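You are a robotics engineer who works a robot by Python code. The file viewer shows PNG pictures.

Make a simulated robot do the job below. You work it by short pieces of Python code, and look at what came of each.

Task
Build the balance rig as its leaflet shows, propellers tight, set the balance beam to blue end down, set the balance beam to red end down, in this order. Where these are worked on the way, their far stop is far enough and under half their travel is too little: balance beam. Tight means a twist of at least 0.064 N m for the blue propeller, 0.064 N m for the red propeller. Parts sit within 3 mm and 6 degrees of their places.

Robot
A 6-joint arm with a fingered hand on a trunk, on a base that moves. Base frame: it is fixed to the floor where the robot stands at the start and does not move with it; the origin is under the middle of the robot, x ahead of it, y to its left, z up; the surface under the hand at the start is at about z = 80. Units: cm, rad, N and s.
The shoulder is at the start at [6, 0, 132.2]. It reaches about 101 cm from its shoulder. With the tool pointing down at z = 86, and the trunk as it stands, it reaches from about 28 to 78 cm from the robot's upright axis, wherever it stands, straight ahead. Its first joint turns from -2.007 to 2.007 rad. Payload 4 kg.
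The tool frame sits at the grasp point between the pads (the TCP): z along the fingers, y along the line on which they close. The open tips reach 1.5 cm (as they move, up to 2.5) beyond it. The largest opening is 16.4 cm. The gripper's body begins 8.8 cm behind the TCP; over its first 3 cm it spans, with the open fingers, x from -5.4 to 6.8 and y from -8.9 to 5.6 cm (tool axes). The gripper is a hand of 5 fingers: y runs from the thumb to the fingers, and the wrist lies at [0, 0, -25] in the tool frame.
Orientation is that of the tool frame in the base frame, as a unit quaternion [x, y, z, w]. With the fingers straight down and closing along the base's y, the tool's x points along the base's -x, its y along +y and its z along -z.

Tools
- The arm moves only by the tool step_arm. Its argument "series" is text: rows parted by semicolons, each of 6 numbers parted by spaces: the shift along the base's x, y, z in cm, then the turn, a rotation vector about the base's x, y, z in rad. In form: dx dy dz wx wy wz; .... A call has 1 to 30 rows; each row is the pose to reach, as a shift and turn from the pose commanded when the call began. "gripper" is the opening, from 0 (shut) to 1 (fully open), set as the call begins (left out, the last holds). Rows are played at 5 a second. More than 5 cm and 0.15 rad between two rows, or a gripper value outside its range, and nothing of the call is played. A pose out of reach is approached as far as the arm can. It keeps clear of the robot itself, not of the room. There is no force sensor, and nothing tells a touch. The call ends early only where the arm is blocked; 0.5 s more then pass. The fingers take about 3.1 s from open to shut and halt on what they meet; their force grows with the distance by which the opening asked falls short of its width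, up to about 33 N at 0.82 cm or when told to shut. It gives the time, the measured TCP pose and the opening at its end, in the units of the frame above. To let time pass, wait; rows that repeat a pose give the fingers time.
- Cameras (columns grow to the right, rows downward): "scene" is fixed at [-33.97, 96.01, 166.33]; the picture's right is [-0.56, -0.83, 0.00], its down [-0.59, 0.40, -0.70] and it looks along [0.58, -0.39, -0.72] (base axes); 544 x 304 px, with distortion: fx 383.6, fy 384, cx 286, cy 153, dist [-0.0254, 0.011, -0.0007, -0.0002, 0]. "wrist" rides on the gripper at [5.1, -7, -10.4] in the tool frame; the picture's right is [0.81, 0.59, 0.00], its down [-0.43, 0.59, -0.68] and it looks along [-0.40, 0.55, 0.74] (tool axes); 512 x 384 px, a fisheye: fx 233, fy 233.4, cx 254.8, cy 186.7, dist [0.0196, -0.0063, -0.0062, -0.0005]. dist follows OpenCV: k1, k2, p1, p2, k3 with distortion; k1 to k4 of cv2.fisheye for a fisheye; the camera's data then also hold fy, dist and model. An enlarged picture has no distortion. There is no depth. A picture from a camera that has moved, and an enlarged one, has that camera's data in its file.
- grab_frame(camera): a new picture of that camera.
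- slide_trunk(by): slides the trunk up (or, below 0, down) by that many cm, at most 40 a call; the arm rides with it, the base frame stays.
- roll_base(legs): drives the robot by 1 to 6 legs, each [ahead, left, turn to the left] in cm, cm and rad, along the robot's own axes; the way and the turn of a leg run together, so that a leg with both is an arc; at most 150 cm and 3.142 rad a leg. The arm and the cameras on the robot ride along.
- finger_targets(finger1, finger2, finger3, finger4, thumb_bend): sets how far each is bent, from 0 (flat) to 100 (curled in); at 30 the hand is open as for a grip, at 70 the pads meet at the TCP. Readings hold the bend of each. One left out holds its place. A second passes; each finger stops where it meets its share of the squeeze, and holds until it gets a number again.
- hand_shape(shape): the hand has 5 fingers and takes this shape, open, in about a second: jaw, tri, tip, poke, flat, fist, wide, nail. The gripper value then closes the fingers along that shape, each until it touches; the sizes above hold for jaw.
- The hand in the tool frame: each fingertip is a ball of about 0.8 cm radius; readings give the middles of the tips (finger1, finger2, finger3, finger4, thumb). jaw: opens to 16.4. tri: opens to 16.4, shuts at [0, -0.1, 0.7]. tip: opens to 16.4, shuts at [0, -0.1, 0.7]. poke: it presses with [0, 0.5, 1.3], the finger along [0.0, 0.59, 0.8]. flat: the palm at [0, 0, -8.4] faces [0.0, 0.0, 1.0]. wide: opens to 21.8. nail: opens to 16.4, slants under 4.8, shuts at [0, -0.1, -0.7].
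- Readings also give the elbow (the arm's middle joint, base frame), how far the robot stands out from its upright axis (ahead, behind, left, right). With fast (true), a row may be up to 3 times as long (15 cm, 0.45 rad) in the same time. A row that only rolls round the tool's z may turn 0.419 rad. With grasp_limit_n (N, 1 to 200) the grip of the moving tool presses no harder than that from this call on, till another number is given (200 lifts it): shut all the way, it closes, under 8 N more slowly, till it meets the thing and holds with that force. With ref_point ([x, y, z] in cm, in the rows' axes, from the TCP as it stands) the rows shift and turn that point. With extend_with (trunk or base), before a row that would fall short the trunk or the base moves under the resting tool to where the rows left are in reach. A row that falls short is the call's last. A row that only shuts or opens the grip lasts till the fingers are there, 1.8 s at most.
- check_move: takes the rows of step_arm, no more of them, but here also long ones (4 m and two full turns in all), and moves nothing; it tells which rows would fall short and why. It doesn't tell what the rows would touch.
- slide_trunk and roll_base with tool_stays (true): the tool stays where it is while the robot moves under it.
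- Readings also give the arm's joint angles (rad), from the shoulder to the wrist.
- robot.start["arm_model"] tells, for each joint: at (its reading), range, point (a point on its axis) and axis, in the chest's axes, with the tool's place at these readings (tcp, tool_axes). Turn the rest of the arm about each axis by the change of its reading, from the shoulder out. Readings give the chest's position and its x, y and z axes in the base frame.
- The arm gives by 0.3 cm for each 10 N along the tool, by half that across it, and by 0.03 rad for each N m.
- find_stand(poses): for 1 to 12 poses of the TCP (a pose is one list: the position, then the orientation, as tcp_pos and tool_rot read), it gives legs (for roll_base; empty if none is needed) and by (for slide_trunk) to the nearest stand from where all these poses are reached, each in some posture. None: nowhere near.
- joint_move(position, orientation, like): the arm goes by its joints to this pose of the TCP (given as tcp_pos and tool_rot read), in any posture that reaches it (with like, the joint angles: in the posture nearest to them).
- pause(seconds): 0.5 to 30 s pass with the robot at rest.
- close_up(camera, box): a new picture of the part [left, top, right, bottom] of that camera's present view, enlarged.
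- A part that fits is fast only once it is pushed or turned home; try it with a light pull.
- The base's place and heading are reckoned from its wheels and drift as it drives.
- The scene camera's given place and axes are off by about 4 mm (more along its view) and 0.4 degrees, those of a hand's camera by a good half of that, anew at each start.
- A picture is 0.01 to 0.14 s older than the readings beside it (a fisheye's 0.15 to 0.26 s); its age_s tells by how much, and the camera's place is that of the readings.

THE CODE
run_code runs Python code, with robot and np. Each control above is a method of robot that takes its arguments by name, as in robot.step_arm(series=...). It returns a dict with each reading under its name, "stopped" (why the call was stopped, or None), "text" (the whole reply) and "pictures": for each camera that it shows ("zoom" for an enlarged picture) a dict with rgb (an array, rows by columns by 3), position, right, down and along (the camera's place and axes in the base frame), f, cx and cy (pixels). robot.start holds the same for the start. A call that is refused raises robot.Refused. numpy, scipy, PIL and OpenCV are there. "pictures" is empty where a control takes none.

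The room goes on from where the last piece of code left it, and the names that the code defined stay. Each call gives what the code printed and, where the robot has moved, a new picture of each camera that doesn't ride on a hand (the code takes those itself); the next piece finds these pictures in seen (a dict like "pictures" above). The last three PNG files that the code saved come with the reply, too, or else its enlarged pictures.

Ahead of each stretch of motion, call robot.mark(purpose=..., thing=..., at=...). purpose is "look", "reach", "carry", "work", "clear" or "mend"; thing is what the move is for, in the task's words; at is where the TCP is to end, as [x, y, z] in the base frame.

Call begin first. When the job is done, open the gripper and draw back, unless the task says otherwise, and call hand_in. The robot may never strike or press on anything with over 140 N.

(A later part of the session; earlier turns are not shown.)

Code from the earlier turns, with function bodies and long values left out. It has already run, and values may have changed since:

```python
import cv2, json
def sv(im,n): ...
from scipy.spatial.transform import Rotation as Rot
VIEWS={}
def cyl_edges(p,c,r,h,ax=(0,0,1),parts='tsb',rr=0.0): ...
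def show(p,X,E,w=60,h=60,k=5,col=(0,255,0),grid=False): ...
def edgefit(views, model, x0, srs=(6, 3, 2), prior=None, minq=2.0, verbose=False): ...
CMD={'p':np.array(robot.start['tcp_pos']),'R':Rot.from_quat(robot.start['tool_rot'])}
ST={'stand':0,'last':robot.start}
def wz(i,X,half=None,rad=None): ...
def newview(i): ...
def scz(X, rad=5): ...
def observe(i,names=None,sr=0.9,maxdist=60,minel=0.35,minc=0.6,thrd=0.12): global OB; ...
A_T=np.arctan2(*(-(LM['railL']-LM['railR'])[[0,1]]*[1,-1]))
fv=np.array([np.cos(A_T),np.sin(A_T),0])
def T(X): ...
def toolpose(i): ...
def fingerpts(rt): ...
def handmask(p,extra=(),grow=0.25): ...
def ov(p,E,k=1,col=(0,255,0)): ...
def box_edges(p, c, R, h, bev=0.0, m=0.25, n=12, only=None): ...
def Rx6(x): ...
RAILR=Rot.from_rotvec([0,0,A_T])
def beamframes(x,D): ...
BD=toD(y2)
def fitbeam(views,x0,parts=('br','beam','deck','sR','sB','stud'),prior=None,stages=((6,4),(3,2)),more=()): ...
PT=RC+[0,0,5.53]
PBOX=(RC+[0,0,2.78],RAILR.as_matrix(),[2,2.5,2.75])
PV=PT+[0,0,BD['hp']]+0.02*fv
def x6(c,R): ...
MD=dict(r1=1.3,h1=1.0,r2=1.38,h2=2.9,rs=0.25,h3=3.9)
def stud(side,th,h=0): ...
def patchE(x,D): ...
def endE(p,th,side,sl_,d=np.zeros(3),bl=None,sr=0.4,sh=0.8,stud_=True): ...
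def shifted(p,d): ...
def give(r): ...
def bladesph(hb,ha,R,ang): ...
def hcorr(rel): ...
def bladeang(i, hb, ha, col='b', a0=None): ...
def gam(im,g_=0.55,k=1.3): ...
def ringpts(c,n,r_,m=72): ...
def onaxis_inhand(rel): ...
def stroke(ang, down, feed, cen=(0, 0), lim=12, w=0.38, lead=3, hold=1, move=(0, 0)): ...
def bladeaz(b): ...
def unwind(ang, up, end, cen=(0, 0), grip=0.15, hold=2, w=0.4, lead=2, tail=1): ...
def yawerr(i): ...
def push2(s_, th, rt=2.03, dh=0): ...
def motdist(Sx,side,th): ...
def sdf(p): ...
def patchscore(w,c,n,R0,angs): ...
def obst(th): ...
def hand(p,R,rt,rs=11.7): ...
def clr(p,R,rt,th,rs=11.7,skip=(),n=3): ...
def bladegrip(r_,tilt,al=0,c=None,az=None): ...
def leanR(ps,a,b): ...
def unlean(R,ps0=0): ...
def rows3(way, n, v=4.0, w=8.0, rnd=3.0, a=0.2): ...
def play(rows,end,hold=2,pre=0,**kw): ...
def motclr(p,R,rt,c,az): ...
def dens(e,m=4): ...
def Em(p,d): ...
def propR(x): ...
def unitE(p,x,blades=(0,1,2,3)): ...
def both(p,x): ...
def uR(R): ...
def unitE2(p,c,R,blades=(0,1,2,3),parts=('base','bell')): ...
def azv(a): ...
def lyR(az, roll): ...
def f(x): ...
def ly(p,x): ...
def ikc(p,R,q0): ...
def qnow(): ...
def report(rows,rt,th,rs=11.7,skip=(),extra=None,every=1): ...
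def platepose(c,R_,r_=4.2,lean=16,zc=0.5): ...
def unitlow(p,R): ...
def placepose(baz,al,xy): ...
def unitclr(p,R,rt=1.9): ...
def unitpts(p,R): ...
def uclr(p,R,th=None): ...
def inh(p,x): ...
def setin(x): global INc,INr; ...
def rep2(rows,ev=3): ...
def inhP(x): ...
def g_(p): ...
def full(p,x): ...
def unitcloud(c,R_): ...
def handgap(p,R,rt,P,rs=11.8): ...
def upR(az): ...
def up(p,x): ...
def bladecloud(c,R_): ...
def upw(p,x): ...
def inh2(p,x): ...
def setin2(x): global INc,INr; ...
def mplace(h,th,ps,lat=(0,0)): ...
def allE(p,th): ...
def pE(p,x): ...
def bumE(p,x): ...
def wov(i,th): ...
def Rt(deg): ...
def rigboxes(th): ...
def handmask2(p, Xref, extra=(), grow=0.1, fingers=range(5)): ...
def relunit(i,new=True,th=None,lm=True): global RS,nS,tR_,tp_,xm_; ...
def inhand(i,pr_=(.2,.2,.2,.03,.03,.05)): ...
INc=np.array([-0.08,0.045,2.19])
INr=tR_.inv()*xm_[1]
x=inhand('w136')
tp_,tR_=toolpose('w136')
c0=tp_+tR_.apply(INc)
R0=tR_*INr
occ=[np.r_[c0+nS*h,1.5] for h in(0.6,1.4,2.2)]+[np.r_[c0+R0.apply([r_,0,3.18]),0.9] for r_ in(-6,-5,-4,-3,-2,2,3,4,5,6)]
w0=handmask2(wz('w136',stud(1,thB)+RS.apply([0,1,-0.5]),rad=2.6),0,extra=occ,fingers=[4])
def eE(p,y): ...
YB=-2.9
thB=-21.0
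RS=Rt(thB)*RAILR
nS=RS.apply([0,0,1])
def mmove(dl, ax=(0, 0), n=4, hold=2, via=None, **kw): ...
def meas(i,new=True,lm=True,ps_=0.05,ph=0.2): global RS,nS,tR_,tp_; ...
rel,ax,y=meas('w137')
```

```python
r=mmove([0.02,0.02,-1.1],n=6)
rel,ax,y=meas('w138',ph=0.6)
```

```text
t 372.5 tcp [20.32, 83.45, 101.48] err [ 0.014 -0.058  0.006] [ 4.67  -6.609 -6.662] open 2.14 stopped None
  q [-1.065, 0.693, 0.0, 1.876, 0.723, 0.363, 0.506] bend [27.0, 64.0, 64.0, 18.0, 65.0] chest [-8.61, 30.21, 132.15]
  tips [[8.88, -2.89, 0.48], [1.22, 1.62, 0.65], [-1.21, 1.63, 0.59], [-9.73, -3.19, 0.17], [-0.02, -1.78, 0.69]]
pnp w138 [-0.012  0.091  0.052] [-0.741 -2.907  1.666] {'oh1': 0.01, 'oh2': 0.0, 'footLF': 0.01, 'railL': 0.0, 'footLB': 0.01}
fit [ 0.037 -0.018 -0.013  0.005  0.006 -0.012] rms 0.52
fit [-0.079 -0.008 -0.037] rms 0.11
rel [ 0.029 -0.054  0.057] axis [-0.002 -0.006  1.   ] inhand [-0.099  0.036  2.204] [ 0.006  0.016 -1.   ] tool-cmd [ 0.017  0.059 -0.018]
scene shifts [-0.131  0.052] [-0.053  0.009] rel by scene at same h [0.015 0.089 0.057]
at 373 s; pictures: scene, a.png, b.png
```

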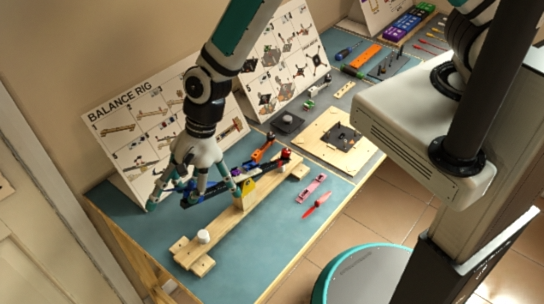

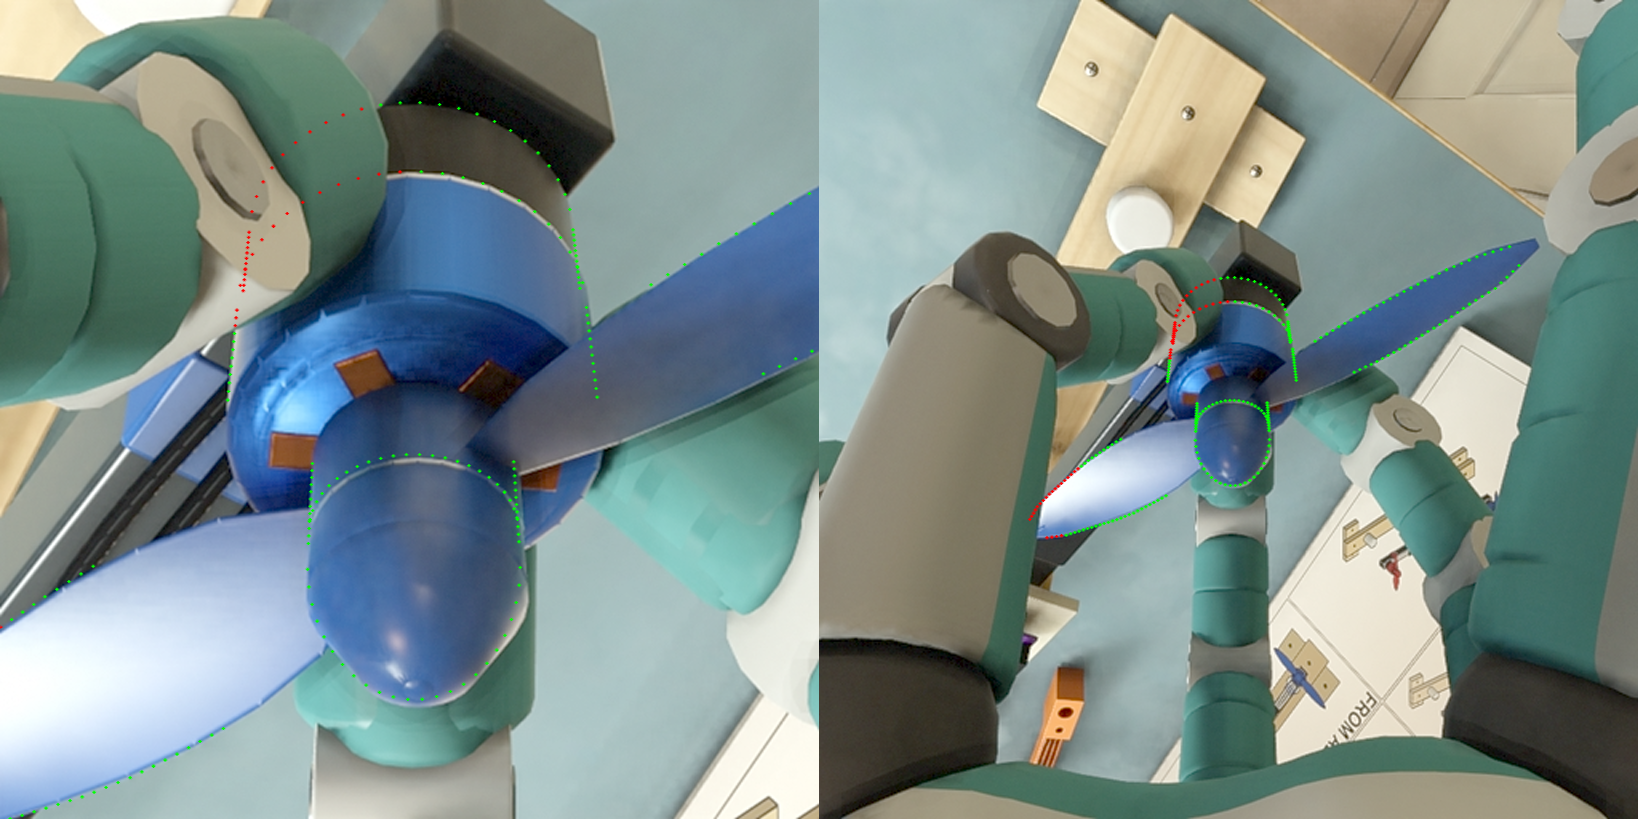

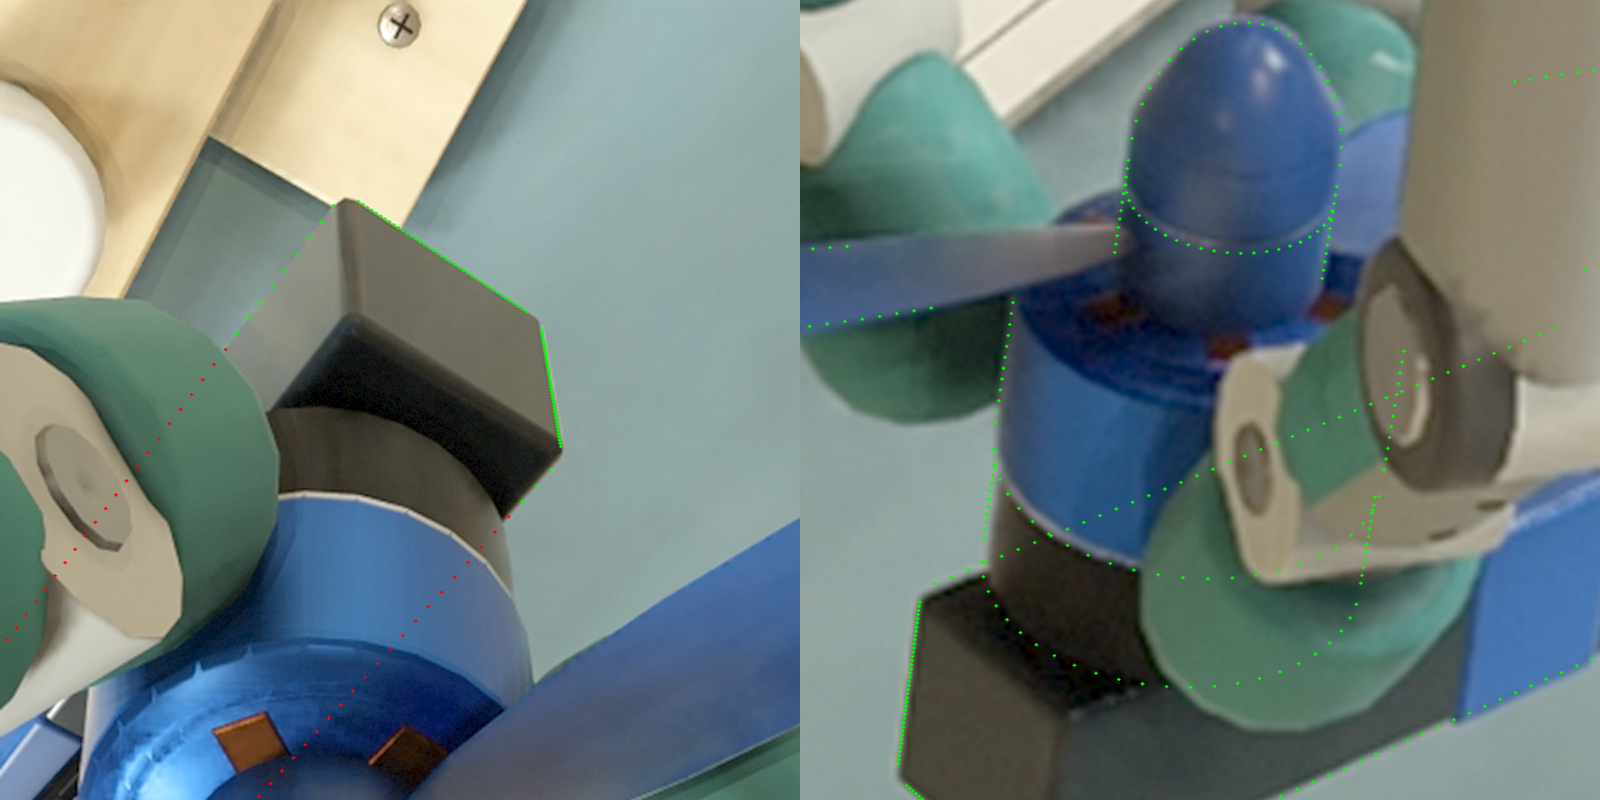

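```python
def Rty(th,yb): return Rot.from_rotvec([0,0,np.radians(yb)])*Rot.from_rotvec(-np.radians(th)*fv)
def ride(th1,yb1,n,shift=(0,0,0),hold=2,a=0.25,**kw):
    global thB,YB,RS,nS
    off=tp_-CMD['p'];p_0=CMD['p'].copy();R_0=CMD['R'];t=np.arange(1,n+1)/n
    sfr=np.where(t<a,t**2/(2*a),np.where(t>1-a,1-a-(1-t)**2/(2*a),t-a/2))/(1-a);rows=[]
    for u in sfr:
        D=Rty(thB+(th1-thB)*u,YB+(yb1-YB)*u)*Rty(thB,YB).inv();p_=PV+D.apply(tp_+RS.apply(np.array(shift)*u)-PV)-off;rows.append(np.r_[p_-p_0,D.as_rotvec()])
    R_=D*R_0;r=play(np.array(rows),(p_,R_,unlean(R_,CMD['psi'])[0]),hold=hold,**kw);thB,YB=th1,yb1;RS=Rt(thB)*RAILR;nS=RS.apply([0,0,1]);return r
YB=-2.7
r=ride(0,-1.6,14)
rel,ax,y=meas('w139',ph=0.4)
def yawfit():
    x0=np.array([*(PT+0.02*fv),0,0,A_T+np.radians(YB),np.radians(thB)]);Rb,P,Rm=beamframes(x0,BD)
    occ=[np.r_[stud(1,thB,h),1.6] for h in(0.6,1.4,2.2)]
    Vb=[handmask(scz(P+Rm[:,1]*d_,4),occ,grow=.15) for d_ in (15,-15,0)]
    xb,m2=fitbeam(Vb,x0,parts=('br','beam','deck'),prior=[.1,.1,.1,.01,.01,.1,.1],stages=((8,6),(4,2),(2,1.2)),more=[PBOX])
    print('bracket shift',T(xb[:3])-T(x0[:3]),'tilt',np.degrees(xb[3:5]),'yaw',np.degrees(xb[5]-A_T),'th',np.degrees(xb[6]))
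    sv(np.vstack([ov(p,m2(p,xb),1.5) for p in Vb]),'c.png');return xb
xb=yawfit()
```

```text
t 375.8 tcp [19.46, 85.59, 95.46] err [ 0.006  0.001 -0.195] [ 0.571 -4.996 -5.289] open 2.12 stopped None
  q [-1.197, 0.941, 0.0, 1.525, -0.014, 0.656, 1.285] bend [27.0, 64.0, 64.0, 18.0, 65.0] chest [-8.63, 30.26, 132.15]
  tips [[8.88, -2.89, 0.48], [1.09, 1.57, 0.67], [-1.29, 1.67, 0.61], [-9.73, -3.19, 0.17], [-0.02, -1.78, 0.69]]
pnp w139 [-0.029 -0.058 -0.069] [-2.824  0.478  0.224] {'oh1': 0.01, 'oh2': 0.01, 'footLF': 0.02, 'railL': 0.01, 'footLB': 0.01}
fit [ 0.034 -0.049 -0.072  0.006 -0.005  0.003] rms 0.48
fit [-0.1    0.061 -0.073] rms 0.17
rel [ 0.02  -0.011  0.006] axis [ 0.01  -0.003  1.   ] inhand [-0.065 -0.013  2.132] [ 0.01   0.022 -1.   ] tool-cmd [-0.016  0.124 -0.177]
scene shifts [-0.028  0.027] [-0.043  0.03 ] rel by scene at same h [ 0.012 -0.024  0.006]
bracket shift [-0.029  0.116  0.084] tilt [ 0.225 -0.338] yaw -1.4182370236385773 th 0.5265669503472125
at 376 s; pictures: scene, a.png, b.png, c.png
```

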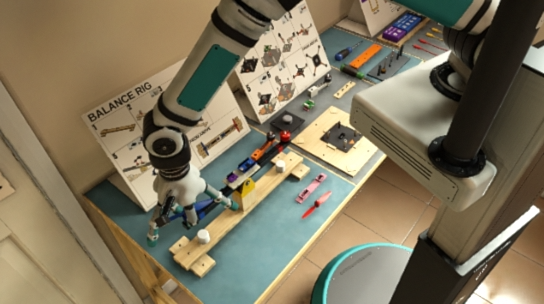

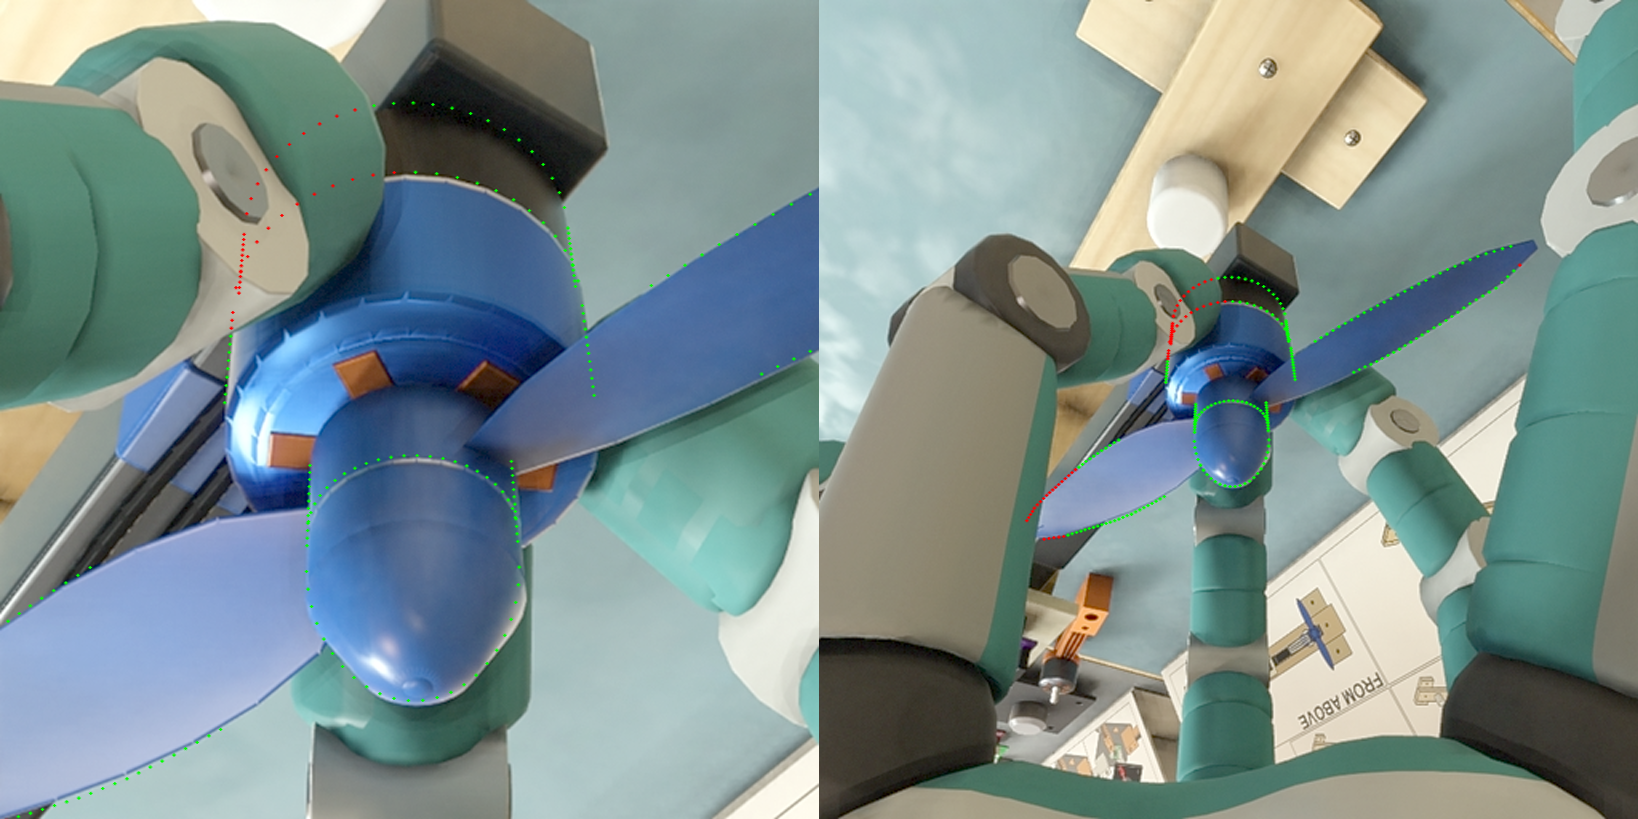

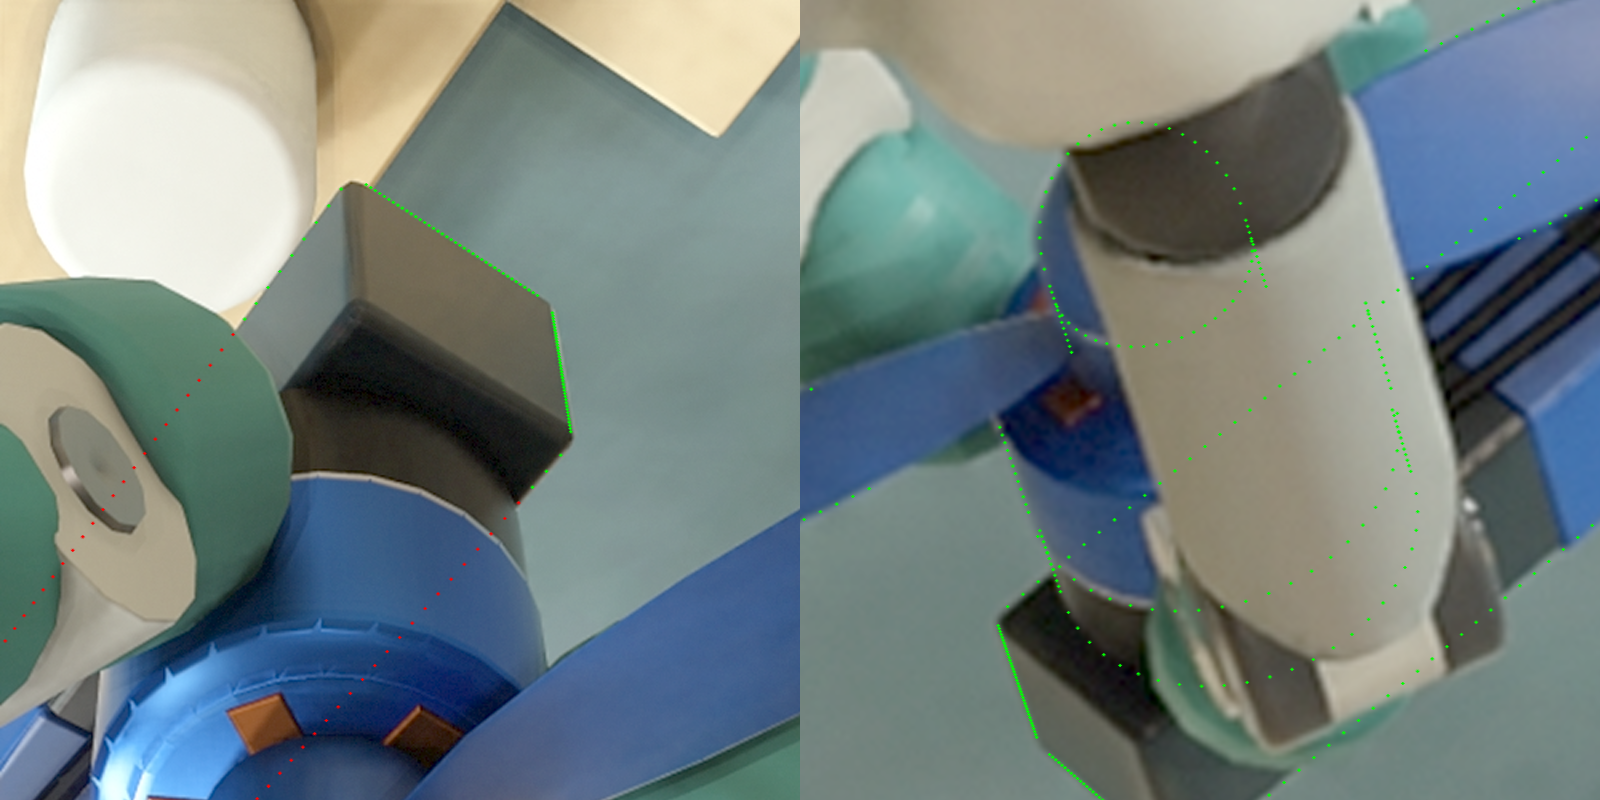

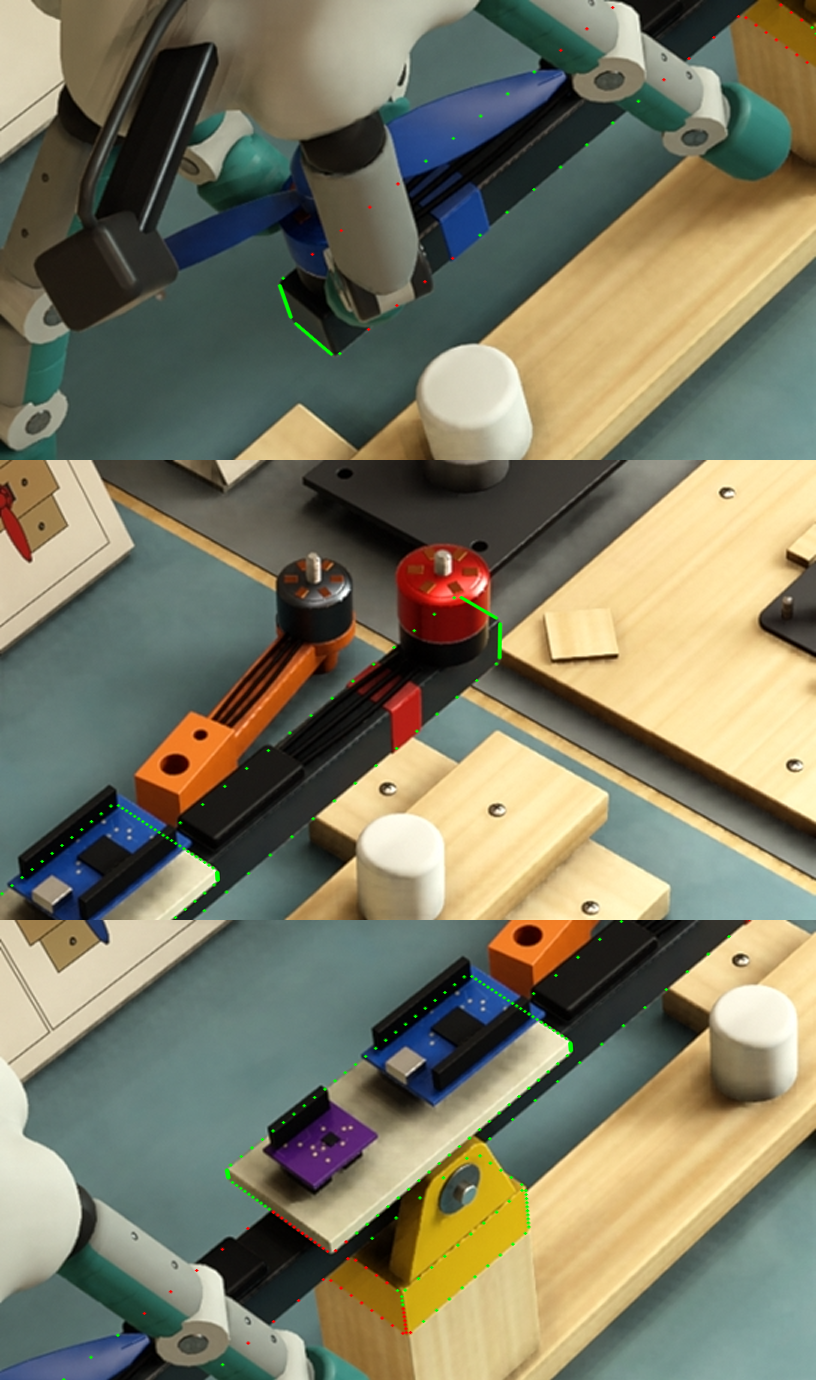

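```python
thB=0.3;YB=-1.3;RS=Rt(thB)*RAILR
r=ride(20.2,0,14,shift=(0,-0.07,0))
rel,ax,y=meas('w140',ph=0.3)
xb=yawfit()
```

```text
t 379.5 tcp [18.99, 85.42, 89.75] err [-0.117  0.005 -0.009] [ 6.469 -7.648  4.713] open 2.1 stopped None
  q [-1.283, 1.244, 0.0, 1.124, -0.23, 1.054, 1.468] bend [27.0, 64.0, 64.0, 18.0, 65.0] chest [-8.61, 30.38, 132.15]
  tips [[8.88, -2.89, 0.48], [1.22, 1.62, 0.73], [-1.29, 1.67, 0.61], [-9.73, -3.19, 0.17], [-0.02, -1.78, 0.69]]
pnp w140 [-0.037 -0.113  0.031] [-2.938 -0.205 -1.761] {'footLF': 0.0, 'railL': 0.01, 'footLB': 0.0}
fit [ 0.012 -0.014  0.041  0.007  0.012 -0.003] rms 0.49
fit [-0.038  0.014  0.118] rms 0.09
rel [-0.027 -0.035 -0.047] axis [ 0.007 -0.024  1.   ] inhand [-0.053 -0.026  2.173] [-0.002  0.029 -1.   ] tool-cmd [-0.092  0.139 -0.085]
scene shifts [-0.057  0.026] [-0.007 -0.006] rel by scene at same h [-0.004  0.02  -0.047]
bracket shift [ 0.008  0.03  -0.015] tilt [0.65  0.076] yaw 0.22614161002208688 th 20.181120478469502
at 379 s; pictures: scene, a.png, b.png, c.png
```

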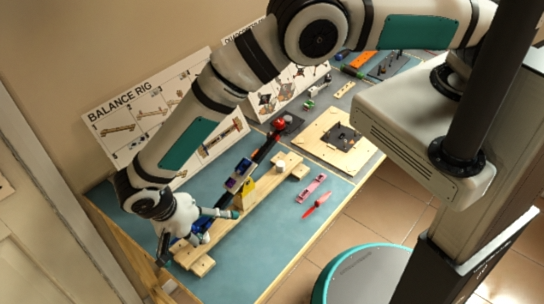

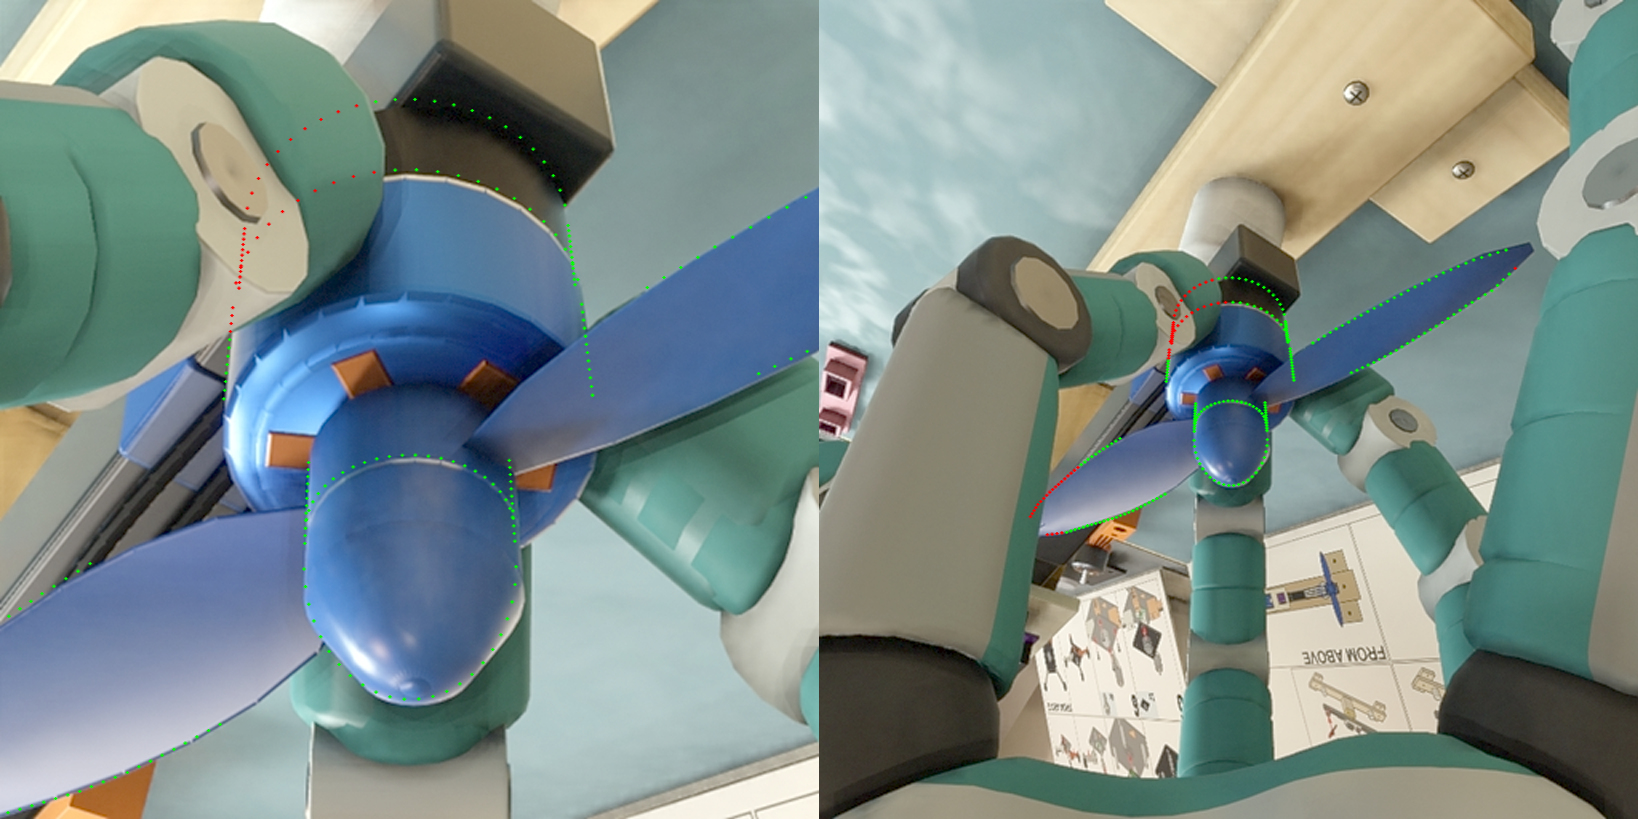

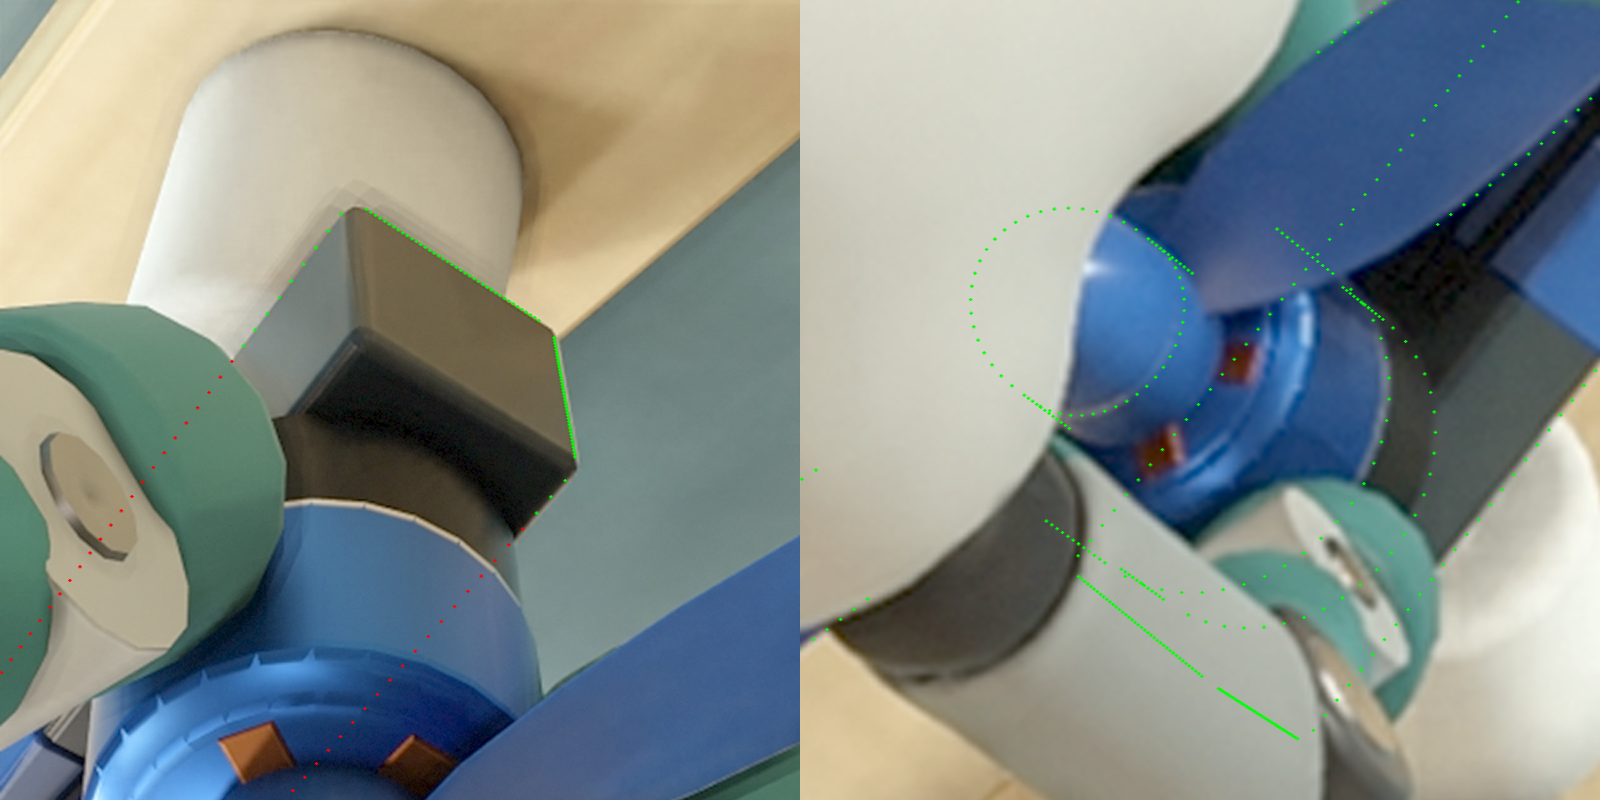

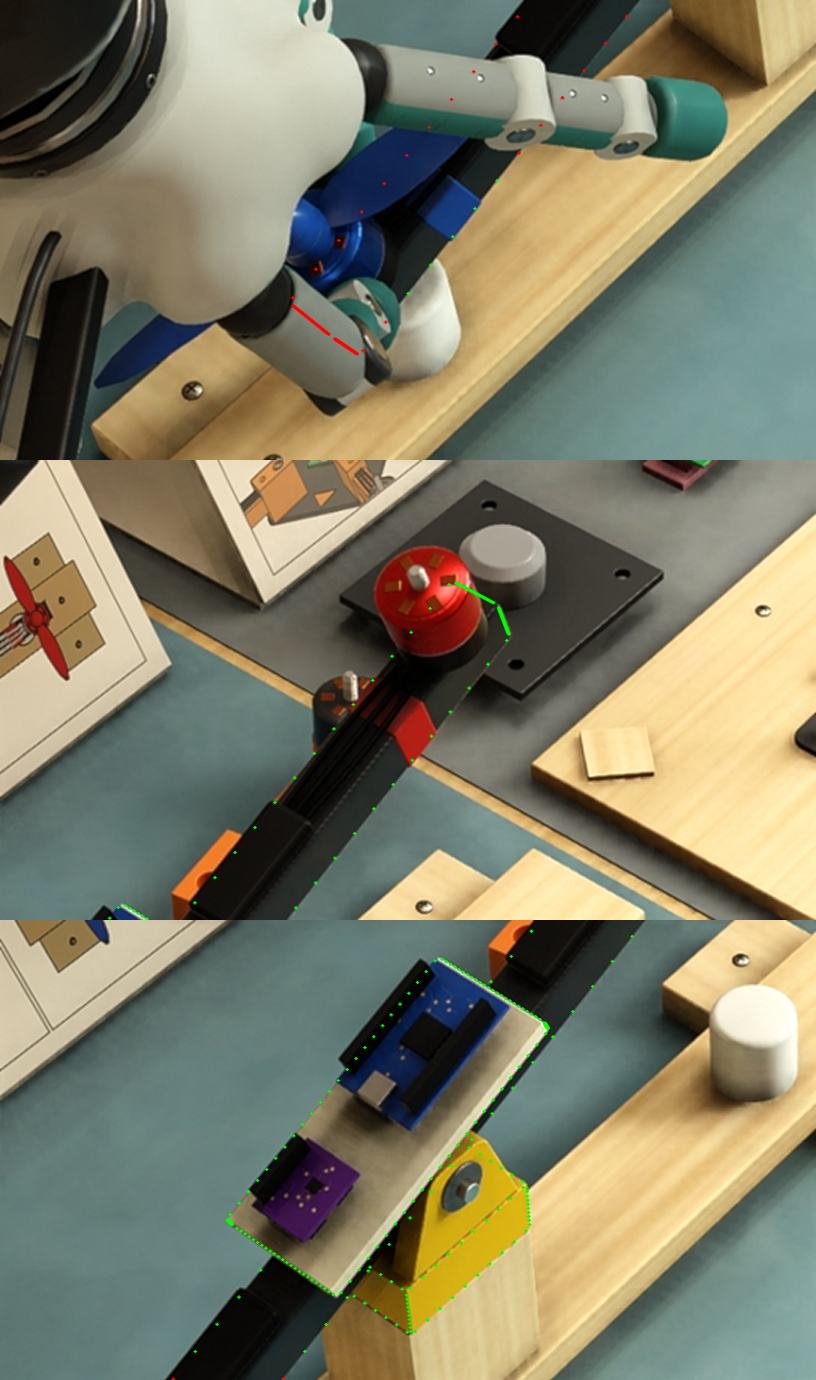

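```python
robot.mark(purpose='mend',thing='blue motor',at=[float(a) for a in CMD['p']-nS*0.2])
pS0=CMD['p'].copy();g0=give(r)
r=mmove([0,0,-0.6],n=4,hold=1);print('give',give(r)-g0)
rel,ax,y=meas('w141',ph=0.3);xb=yawfit()
```

```text
t 381.0 tcp [19.21, 85.36, 89.48] err [0.044 0.144 0.284] [ 6.469 -7.648  4.713] open 2.22 stopped None
  q [-1.281, 1.251, 0.0, 1.121, -0.232, 1.052, 1.468] bend [27.0, 64.0, 65.0, 18.0, 65.0] chest [-8.65, 30.35, 132.15]
  tips [[8.88, -2.89, 0.48], [1.11, 1.63, 0.75], [-1.19, 1.67, 0.55], [-9.73, -3.19, 0.17], [-0.04, -1.76, 0.62]]
give [ 0.193 -0.02   0.305]
pnp w141 [-0.028 -0.032 -0.025] [-0.743  0.72  -0.469] {'footLF': 0.0, 'railL': 0.01, 'footLB': 0.0}
fit [-0.018 -0.01  -0.088  0.005 -0.01  -0.003] rms 0.5
fit [-0.073  0.013 -0.025] rms 0.1
rel [ 0.008 -0.003 -0.079] axis [ 0.013 -0.018  1.   ] inhand [-0.071 -0.036  2.085] [ 0.008  0.033 -0.999] tool-cmd [-0.077  0.294  0.217]
scene shifts [-0.078  0.034] [-0.023 -0.018] rel by scene at same h [ 0.022  0.073 -0.079]
bracket shift [-0.055  0.049  0.118] tilt [ 0.136 -0.206] yaw -0.03878150811164341 th 20.757120354715095
at 381 s; pictures: scene, a.png, b.png, c.png
```

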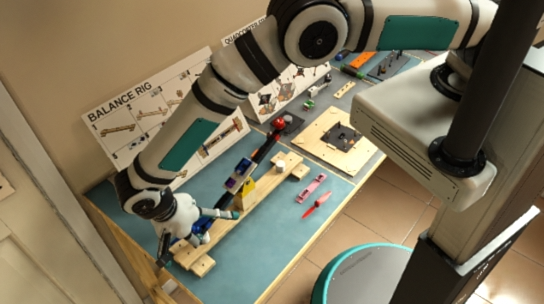

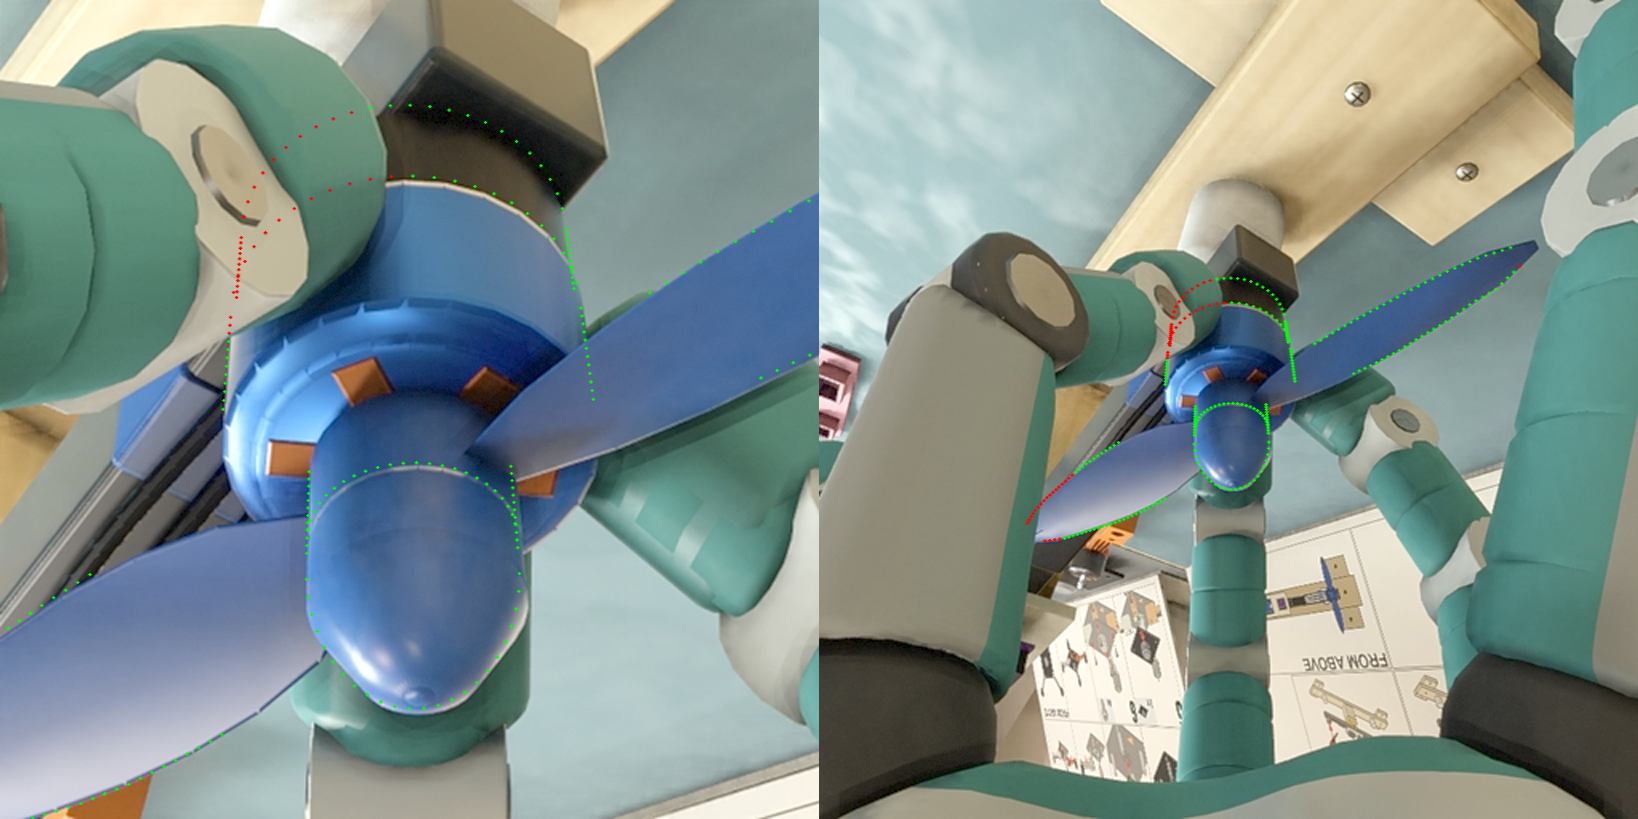

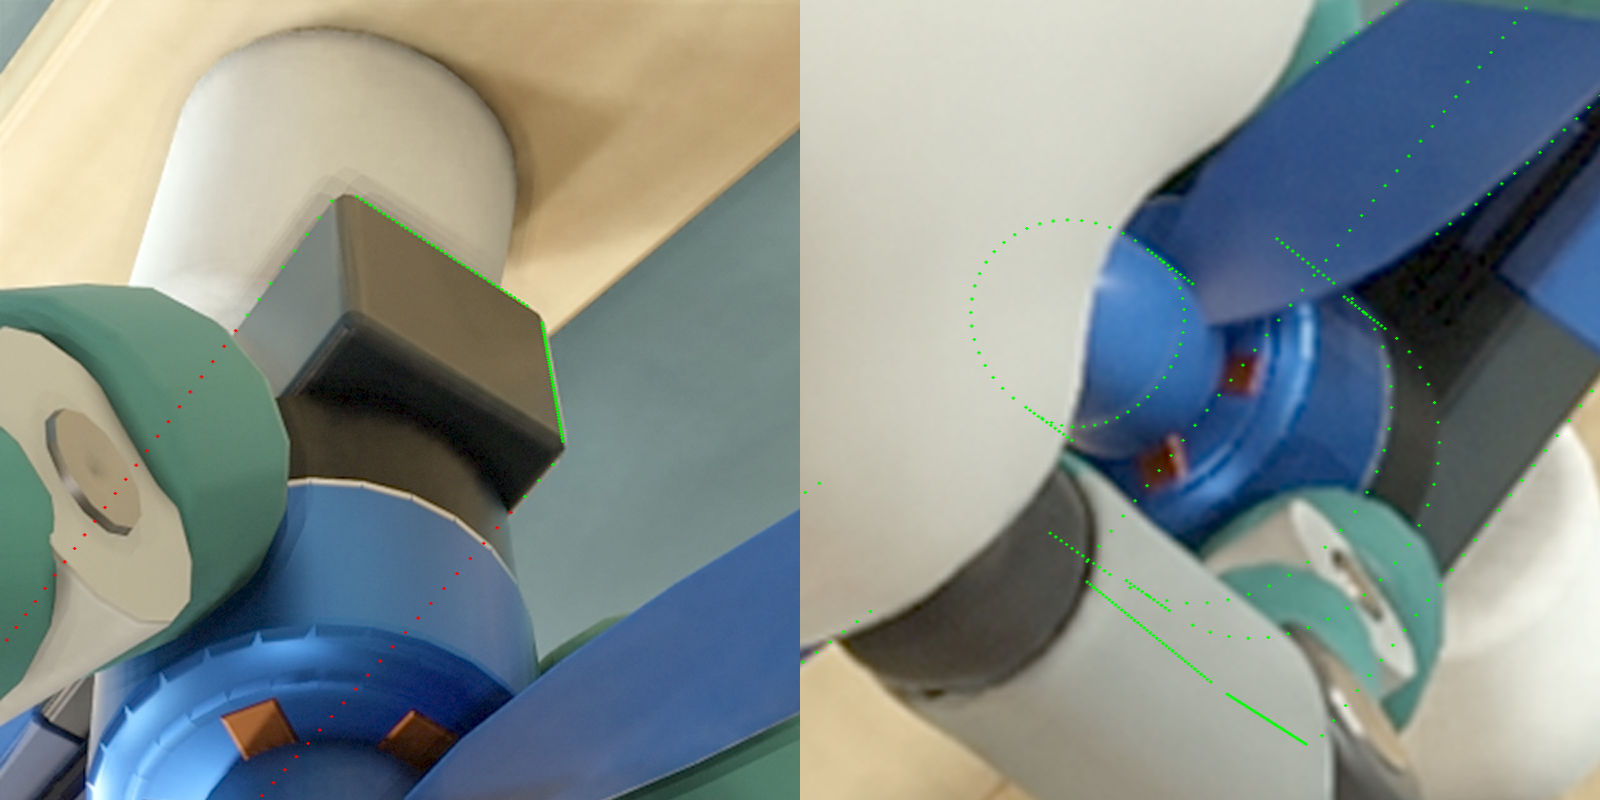

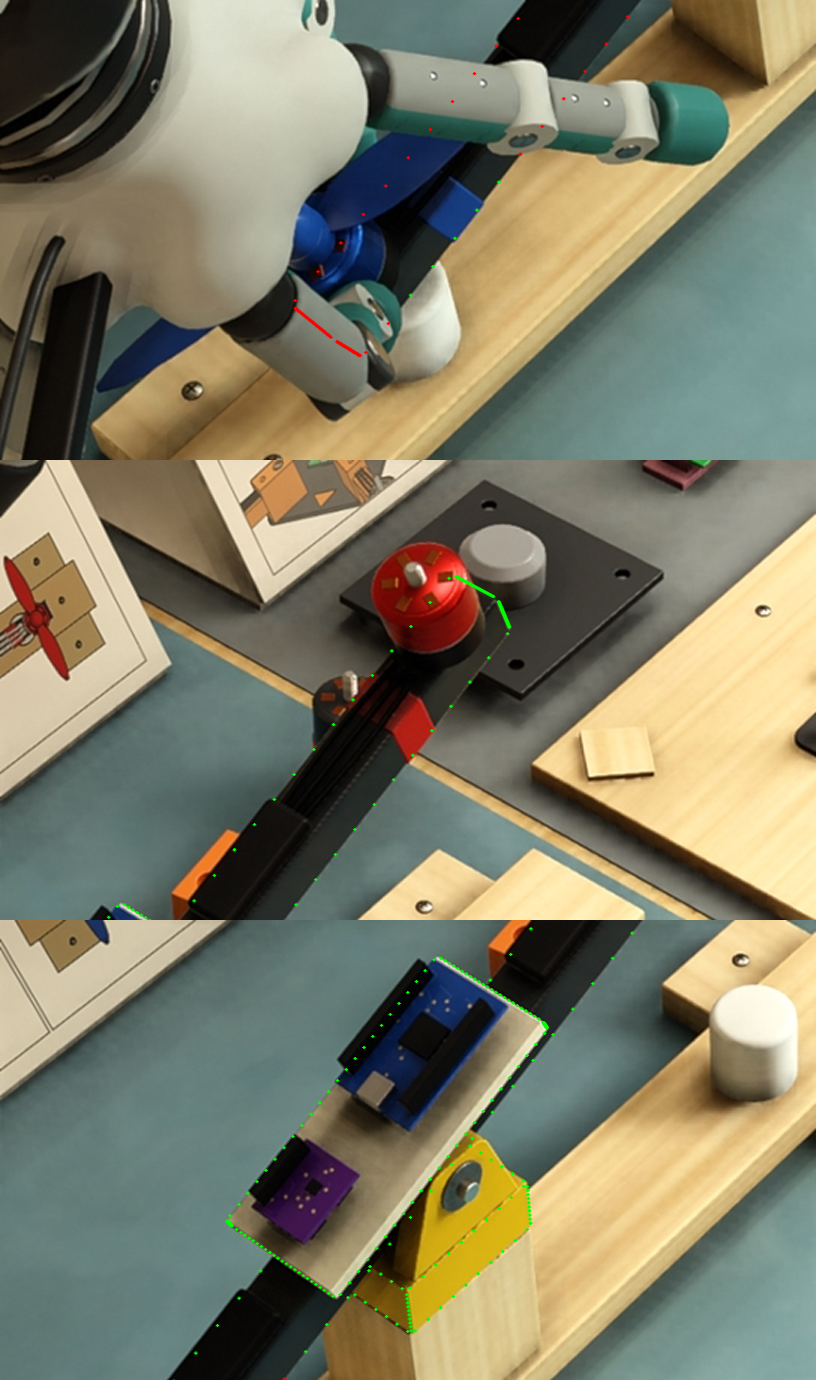

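```python
r=mmove([0,0,-0.65],n=3,hold=2);print('give',give(r)-g0)
W=newview('w142');ST['wv']='w142'
r=mmove([0,0,0.85],n=3,hold=1);print('give',give(r)-g0)
rel,ax,y=meas('w143',ph=0.3);xb=yawfit()
```

```text
t 382.5 tcp [19.17, 85.5, 89.4] err [-0.061  0.499  0.814] [10.684 -6.354  4.738] open 2.25 stopped None
  q [-1.281, 1.253, 0.0, 1.119, -0.232, 1.049, 1.468] bend [27.0, 65.0, 65.0, 18.0, 65.0] chest [-8.6, 30.16, 132.1]
  tips [[8.88, -2.89, 0.48], [1.17, 1.5, 0.68], [-1.19, 1.67, 0.55], [-9.73, -3.19, 0.17], [-0.08, -1.72, 0.57]]
give [0.195 0.144 0.93 ]
t 383.8 tcp [19.2, 85.39, 89.52] err [0.054 0.108 0.136] [ 5.339 -3.889  1.166] open 2.24 stopped None
  q [-1.281, 1.25, 0.0, 1.121, -0.23, 1.052, 1.466] bend [27.0, 65.0, 65.0, 18.0, 65.0] chest [-8.6, 30.26, 132.14]
  tips [[8.88, -2.89, 0.48], [1.17, 1.5, 0.68], [-1.19, 1.67, 0.55], [-9.73, -3.19, 0.17], [0.01, -1.81, 0.6]]
give [ 0.192 -0.004  0.153]
pnp w143 [ 0.019 -0.073  0.013] [-1.621 -1.211 -1.015] {'footLF': 0.0, 'railL': 0.01, 'footLB': 0.0}
fit [ 0.005 -0.004  0.018 -0.002  0.002  0.005] rms 0.49
fit [0.    0.018 0.004] rms 0.11
rel [ 0.009 -0.013 -0.105] axis [ 0.013 -0.018  1.   ] inhand [-0.066 -0.04   2.103] [ 0.006  0.032 -0.999] tool-cmd [0.002 0.225 0.052]
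scene shifts [-0.072  0.022] [-0.005 -0.004] rel by scene at same h [ 0.05   0.046 -0.105]
bracket shift [ 0.044 -0.07  -0.06 ] tilt [-0.013 -0.183] yaw 0.01513533391696602 th 19.97183921761946
at 384 s; pictures: scene, a.png, b.png, c.png
```

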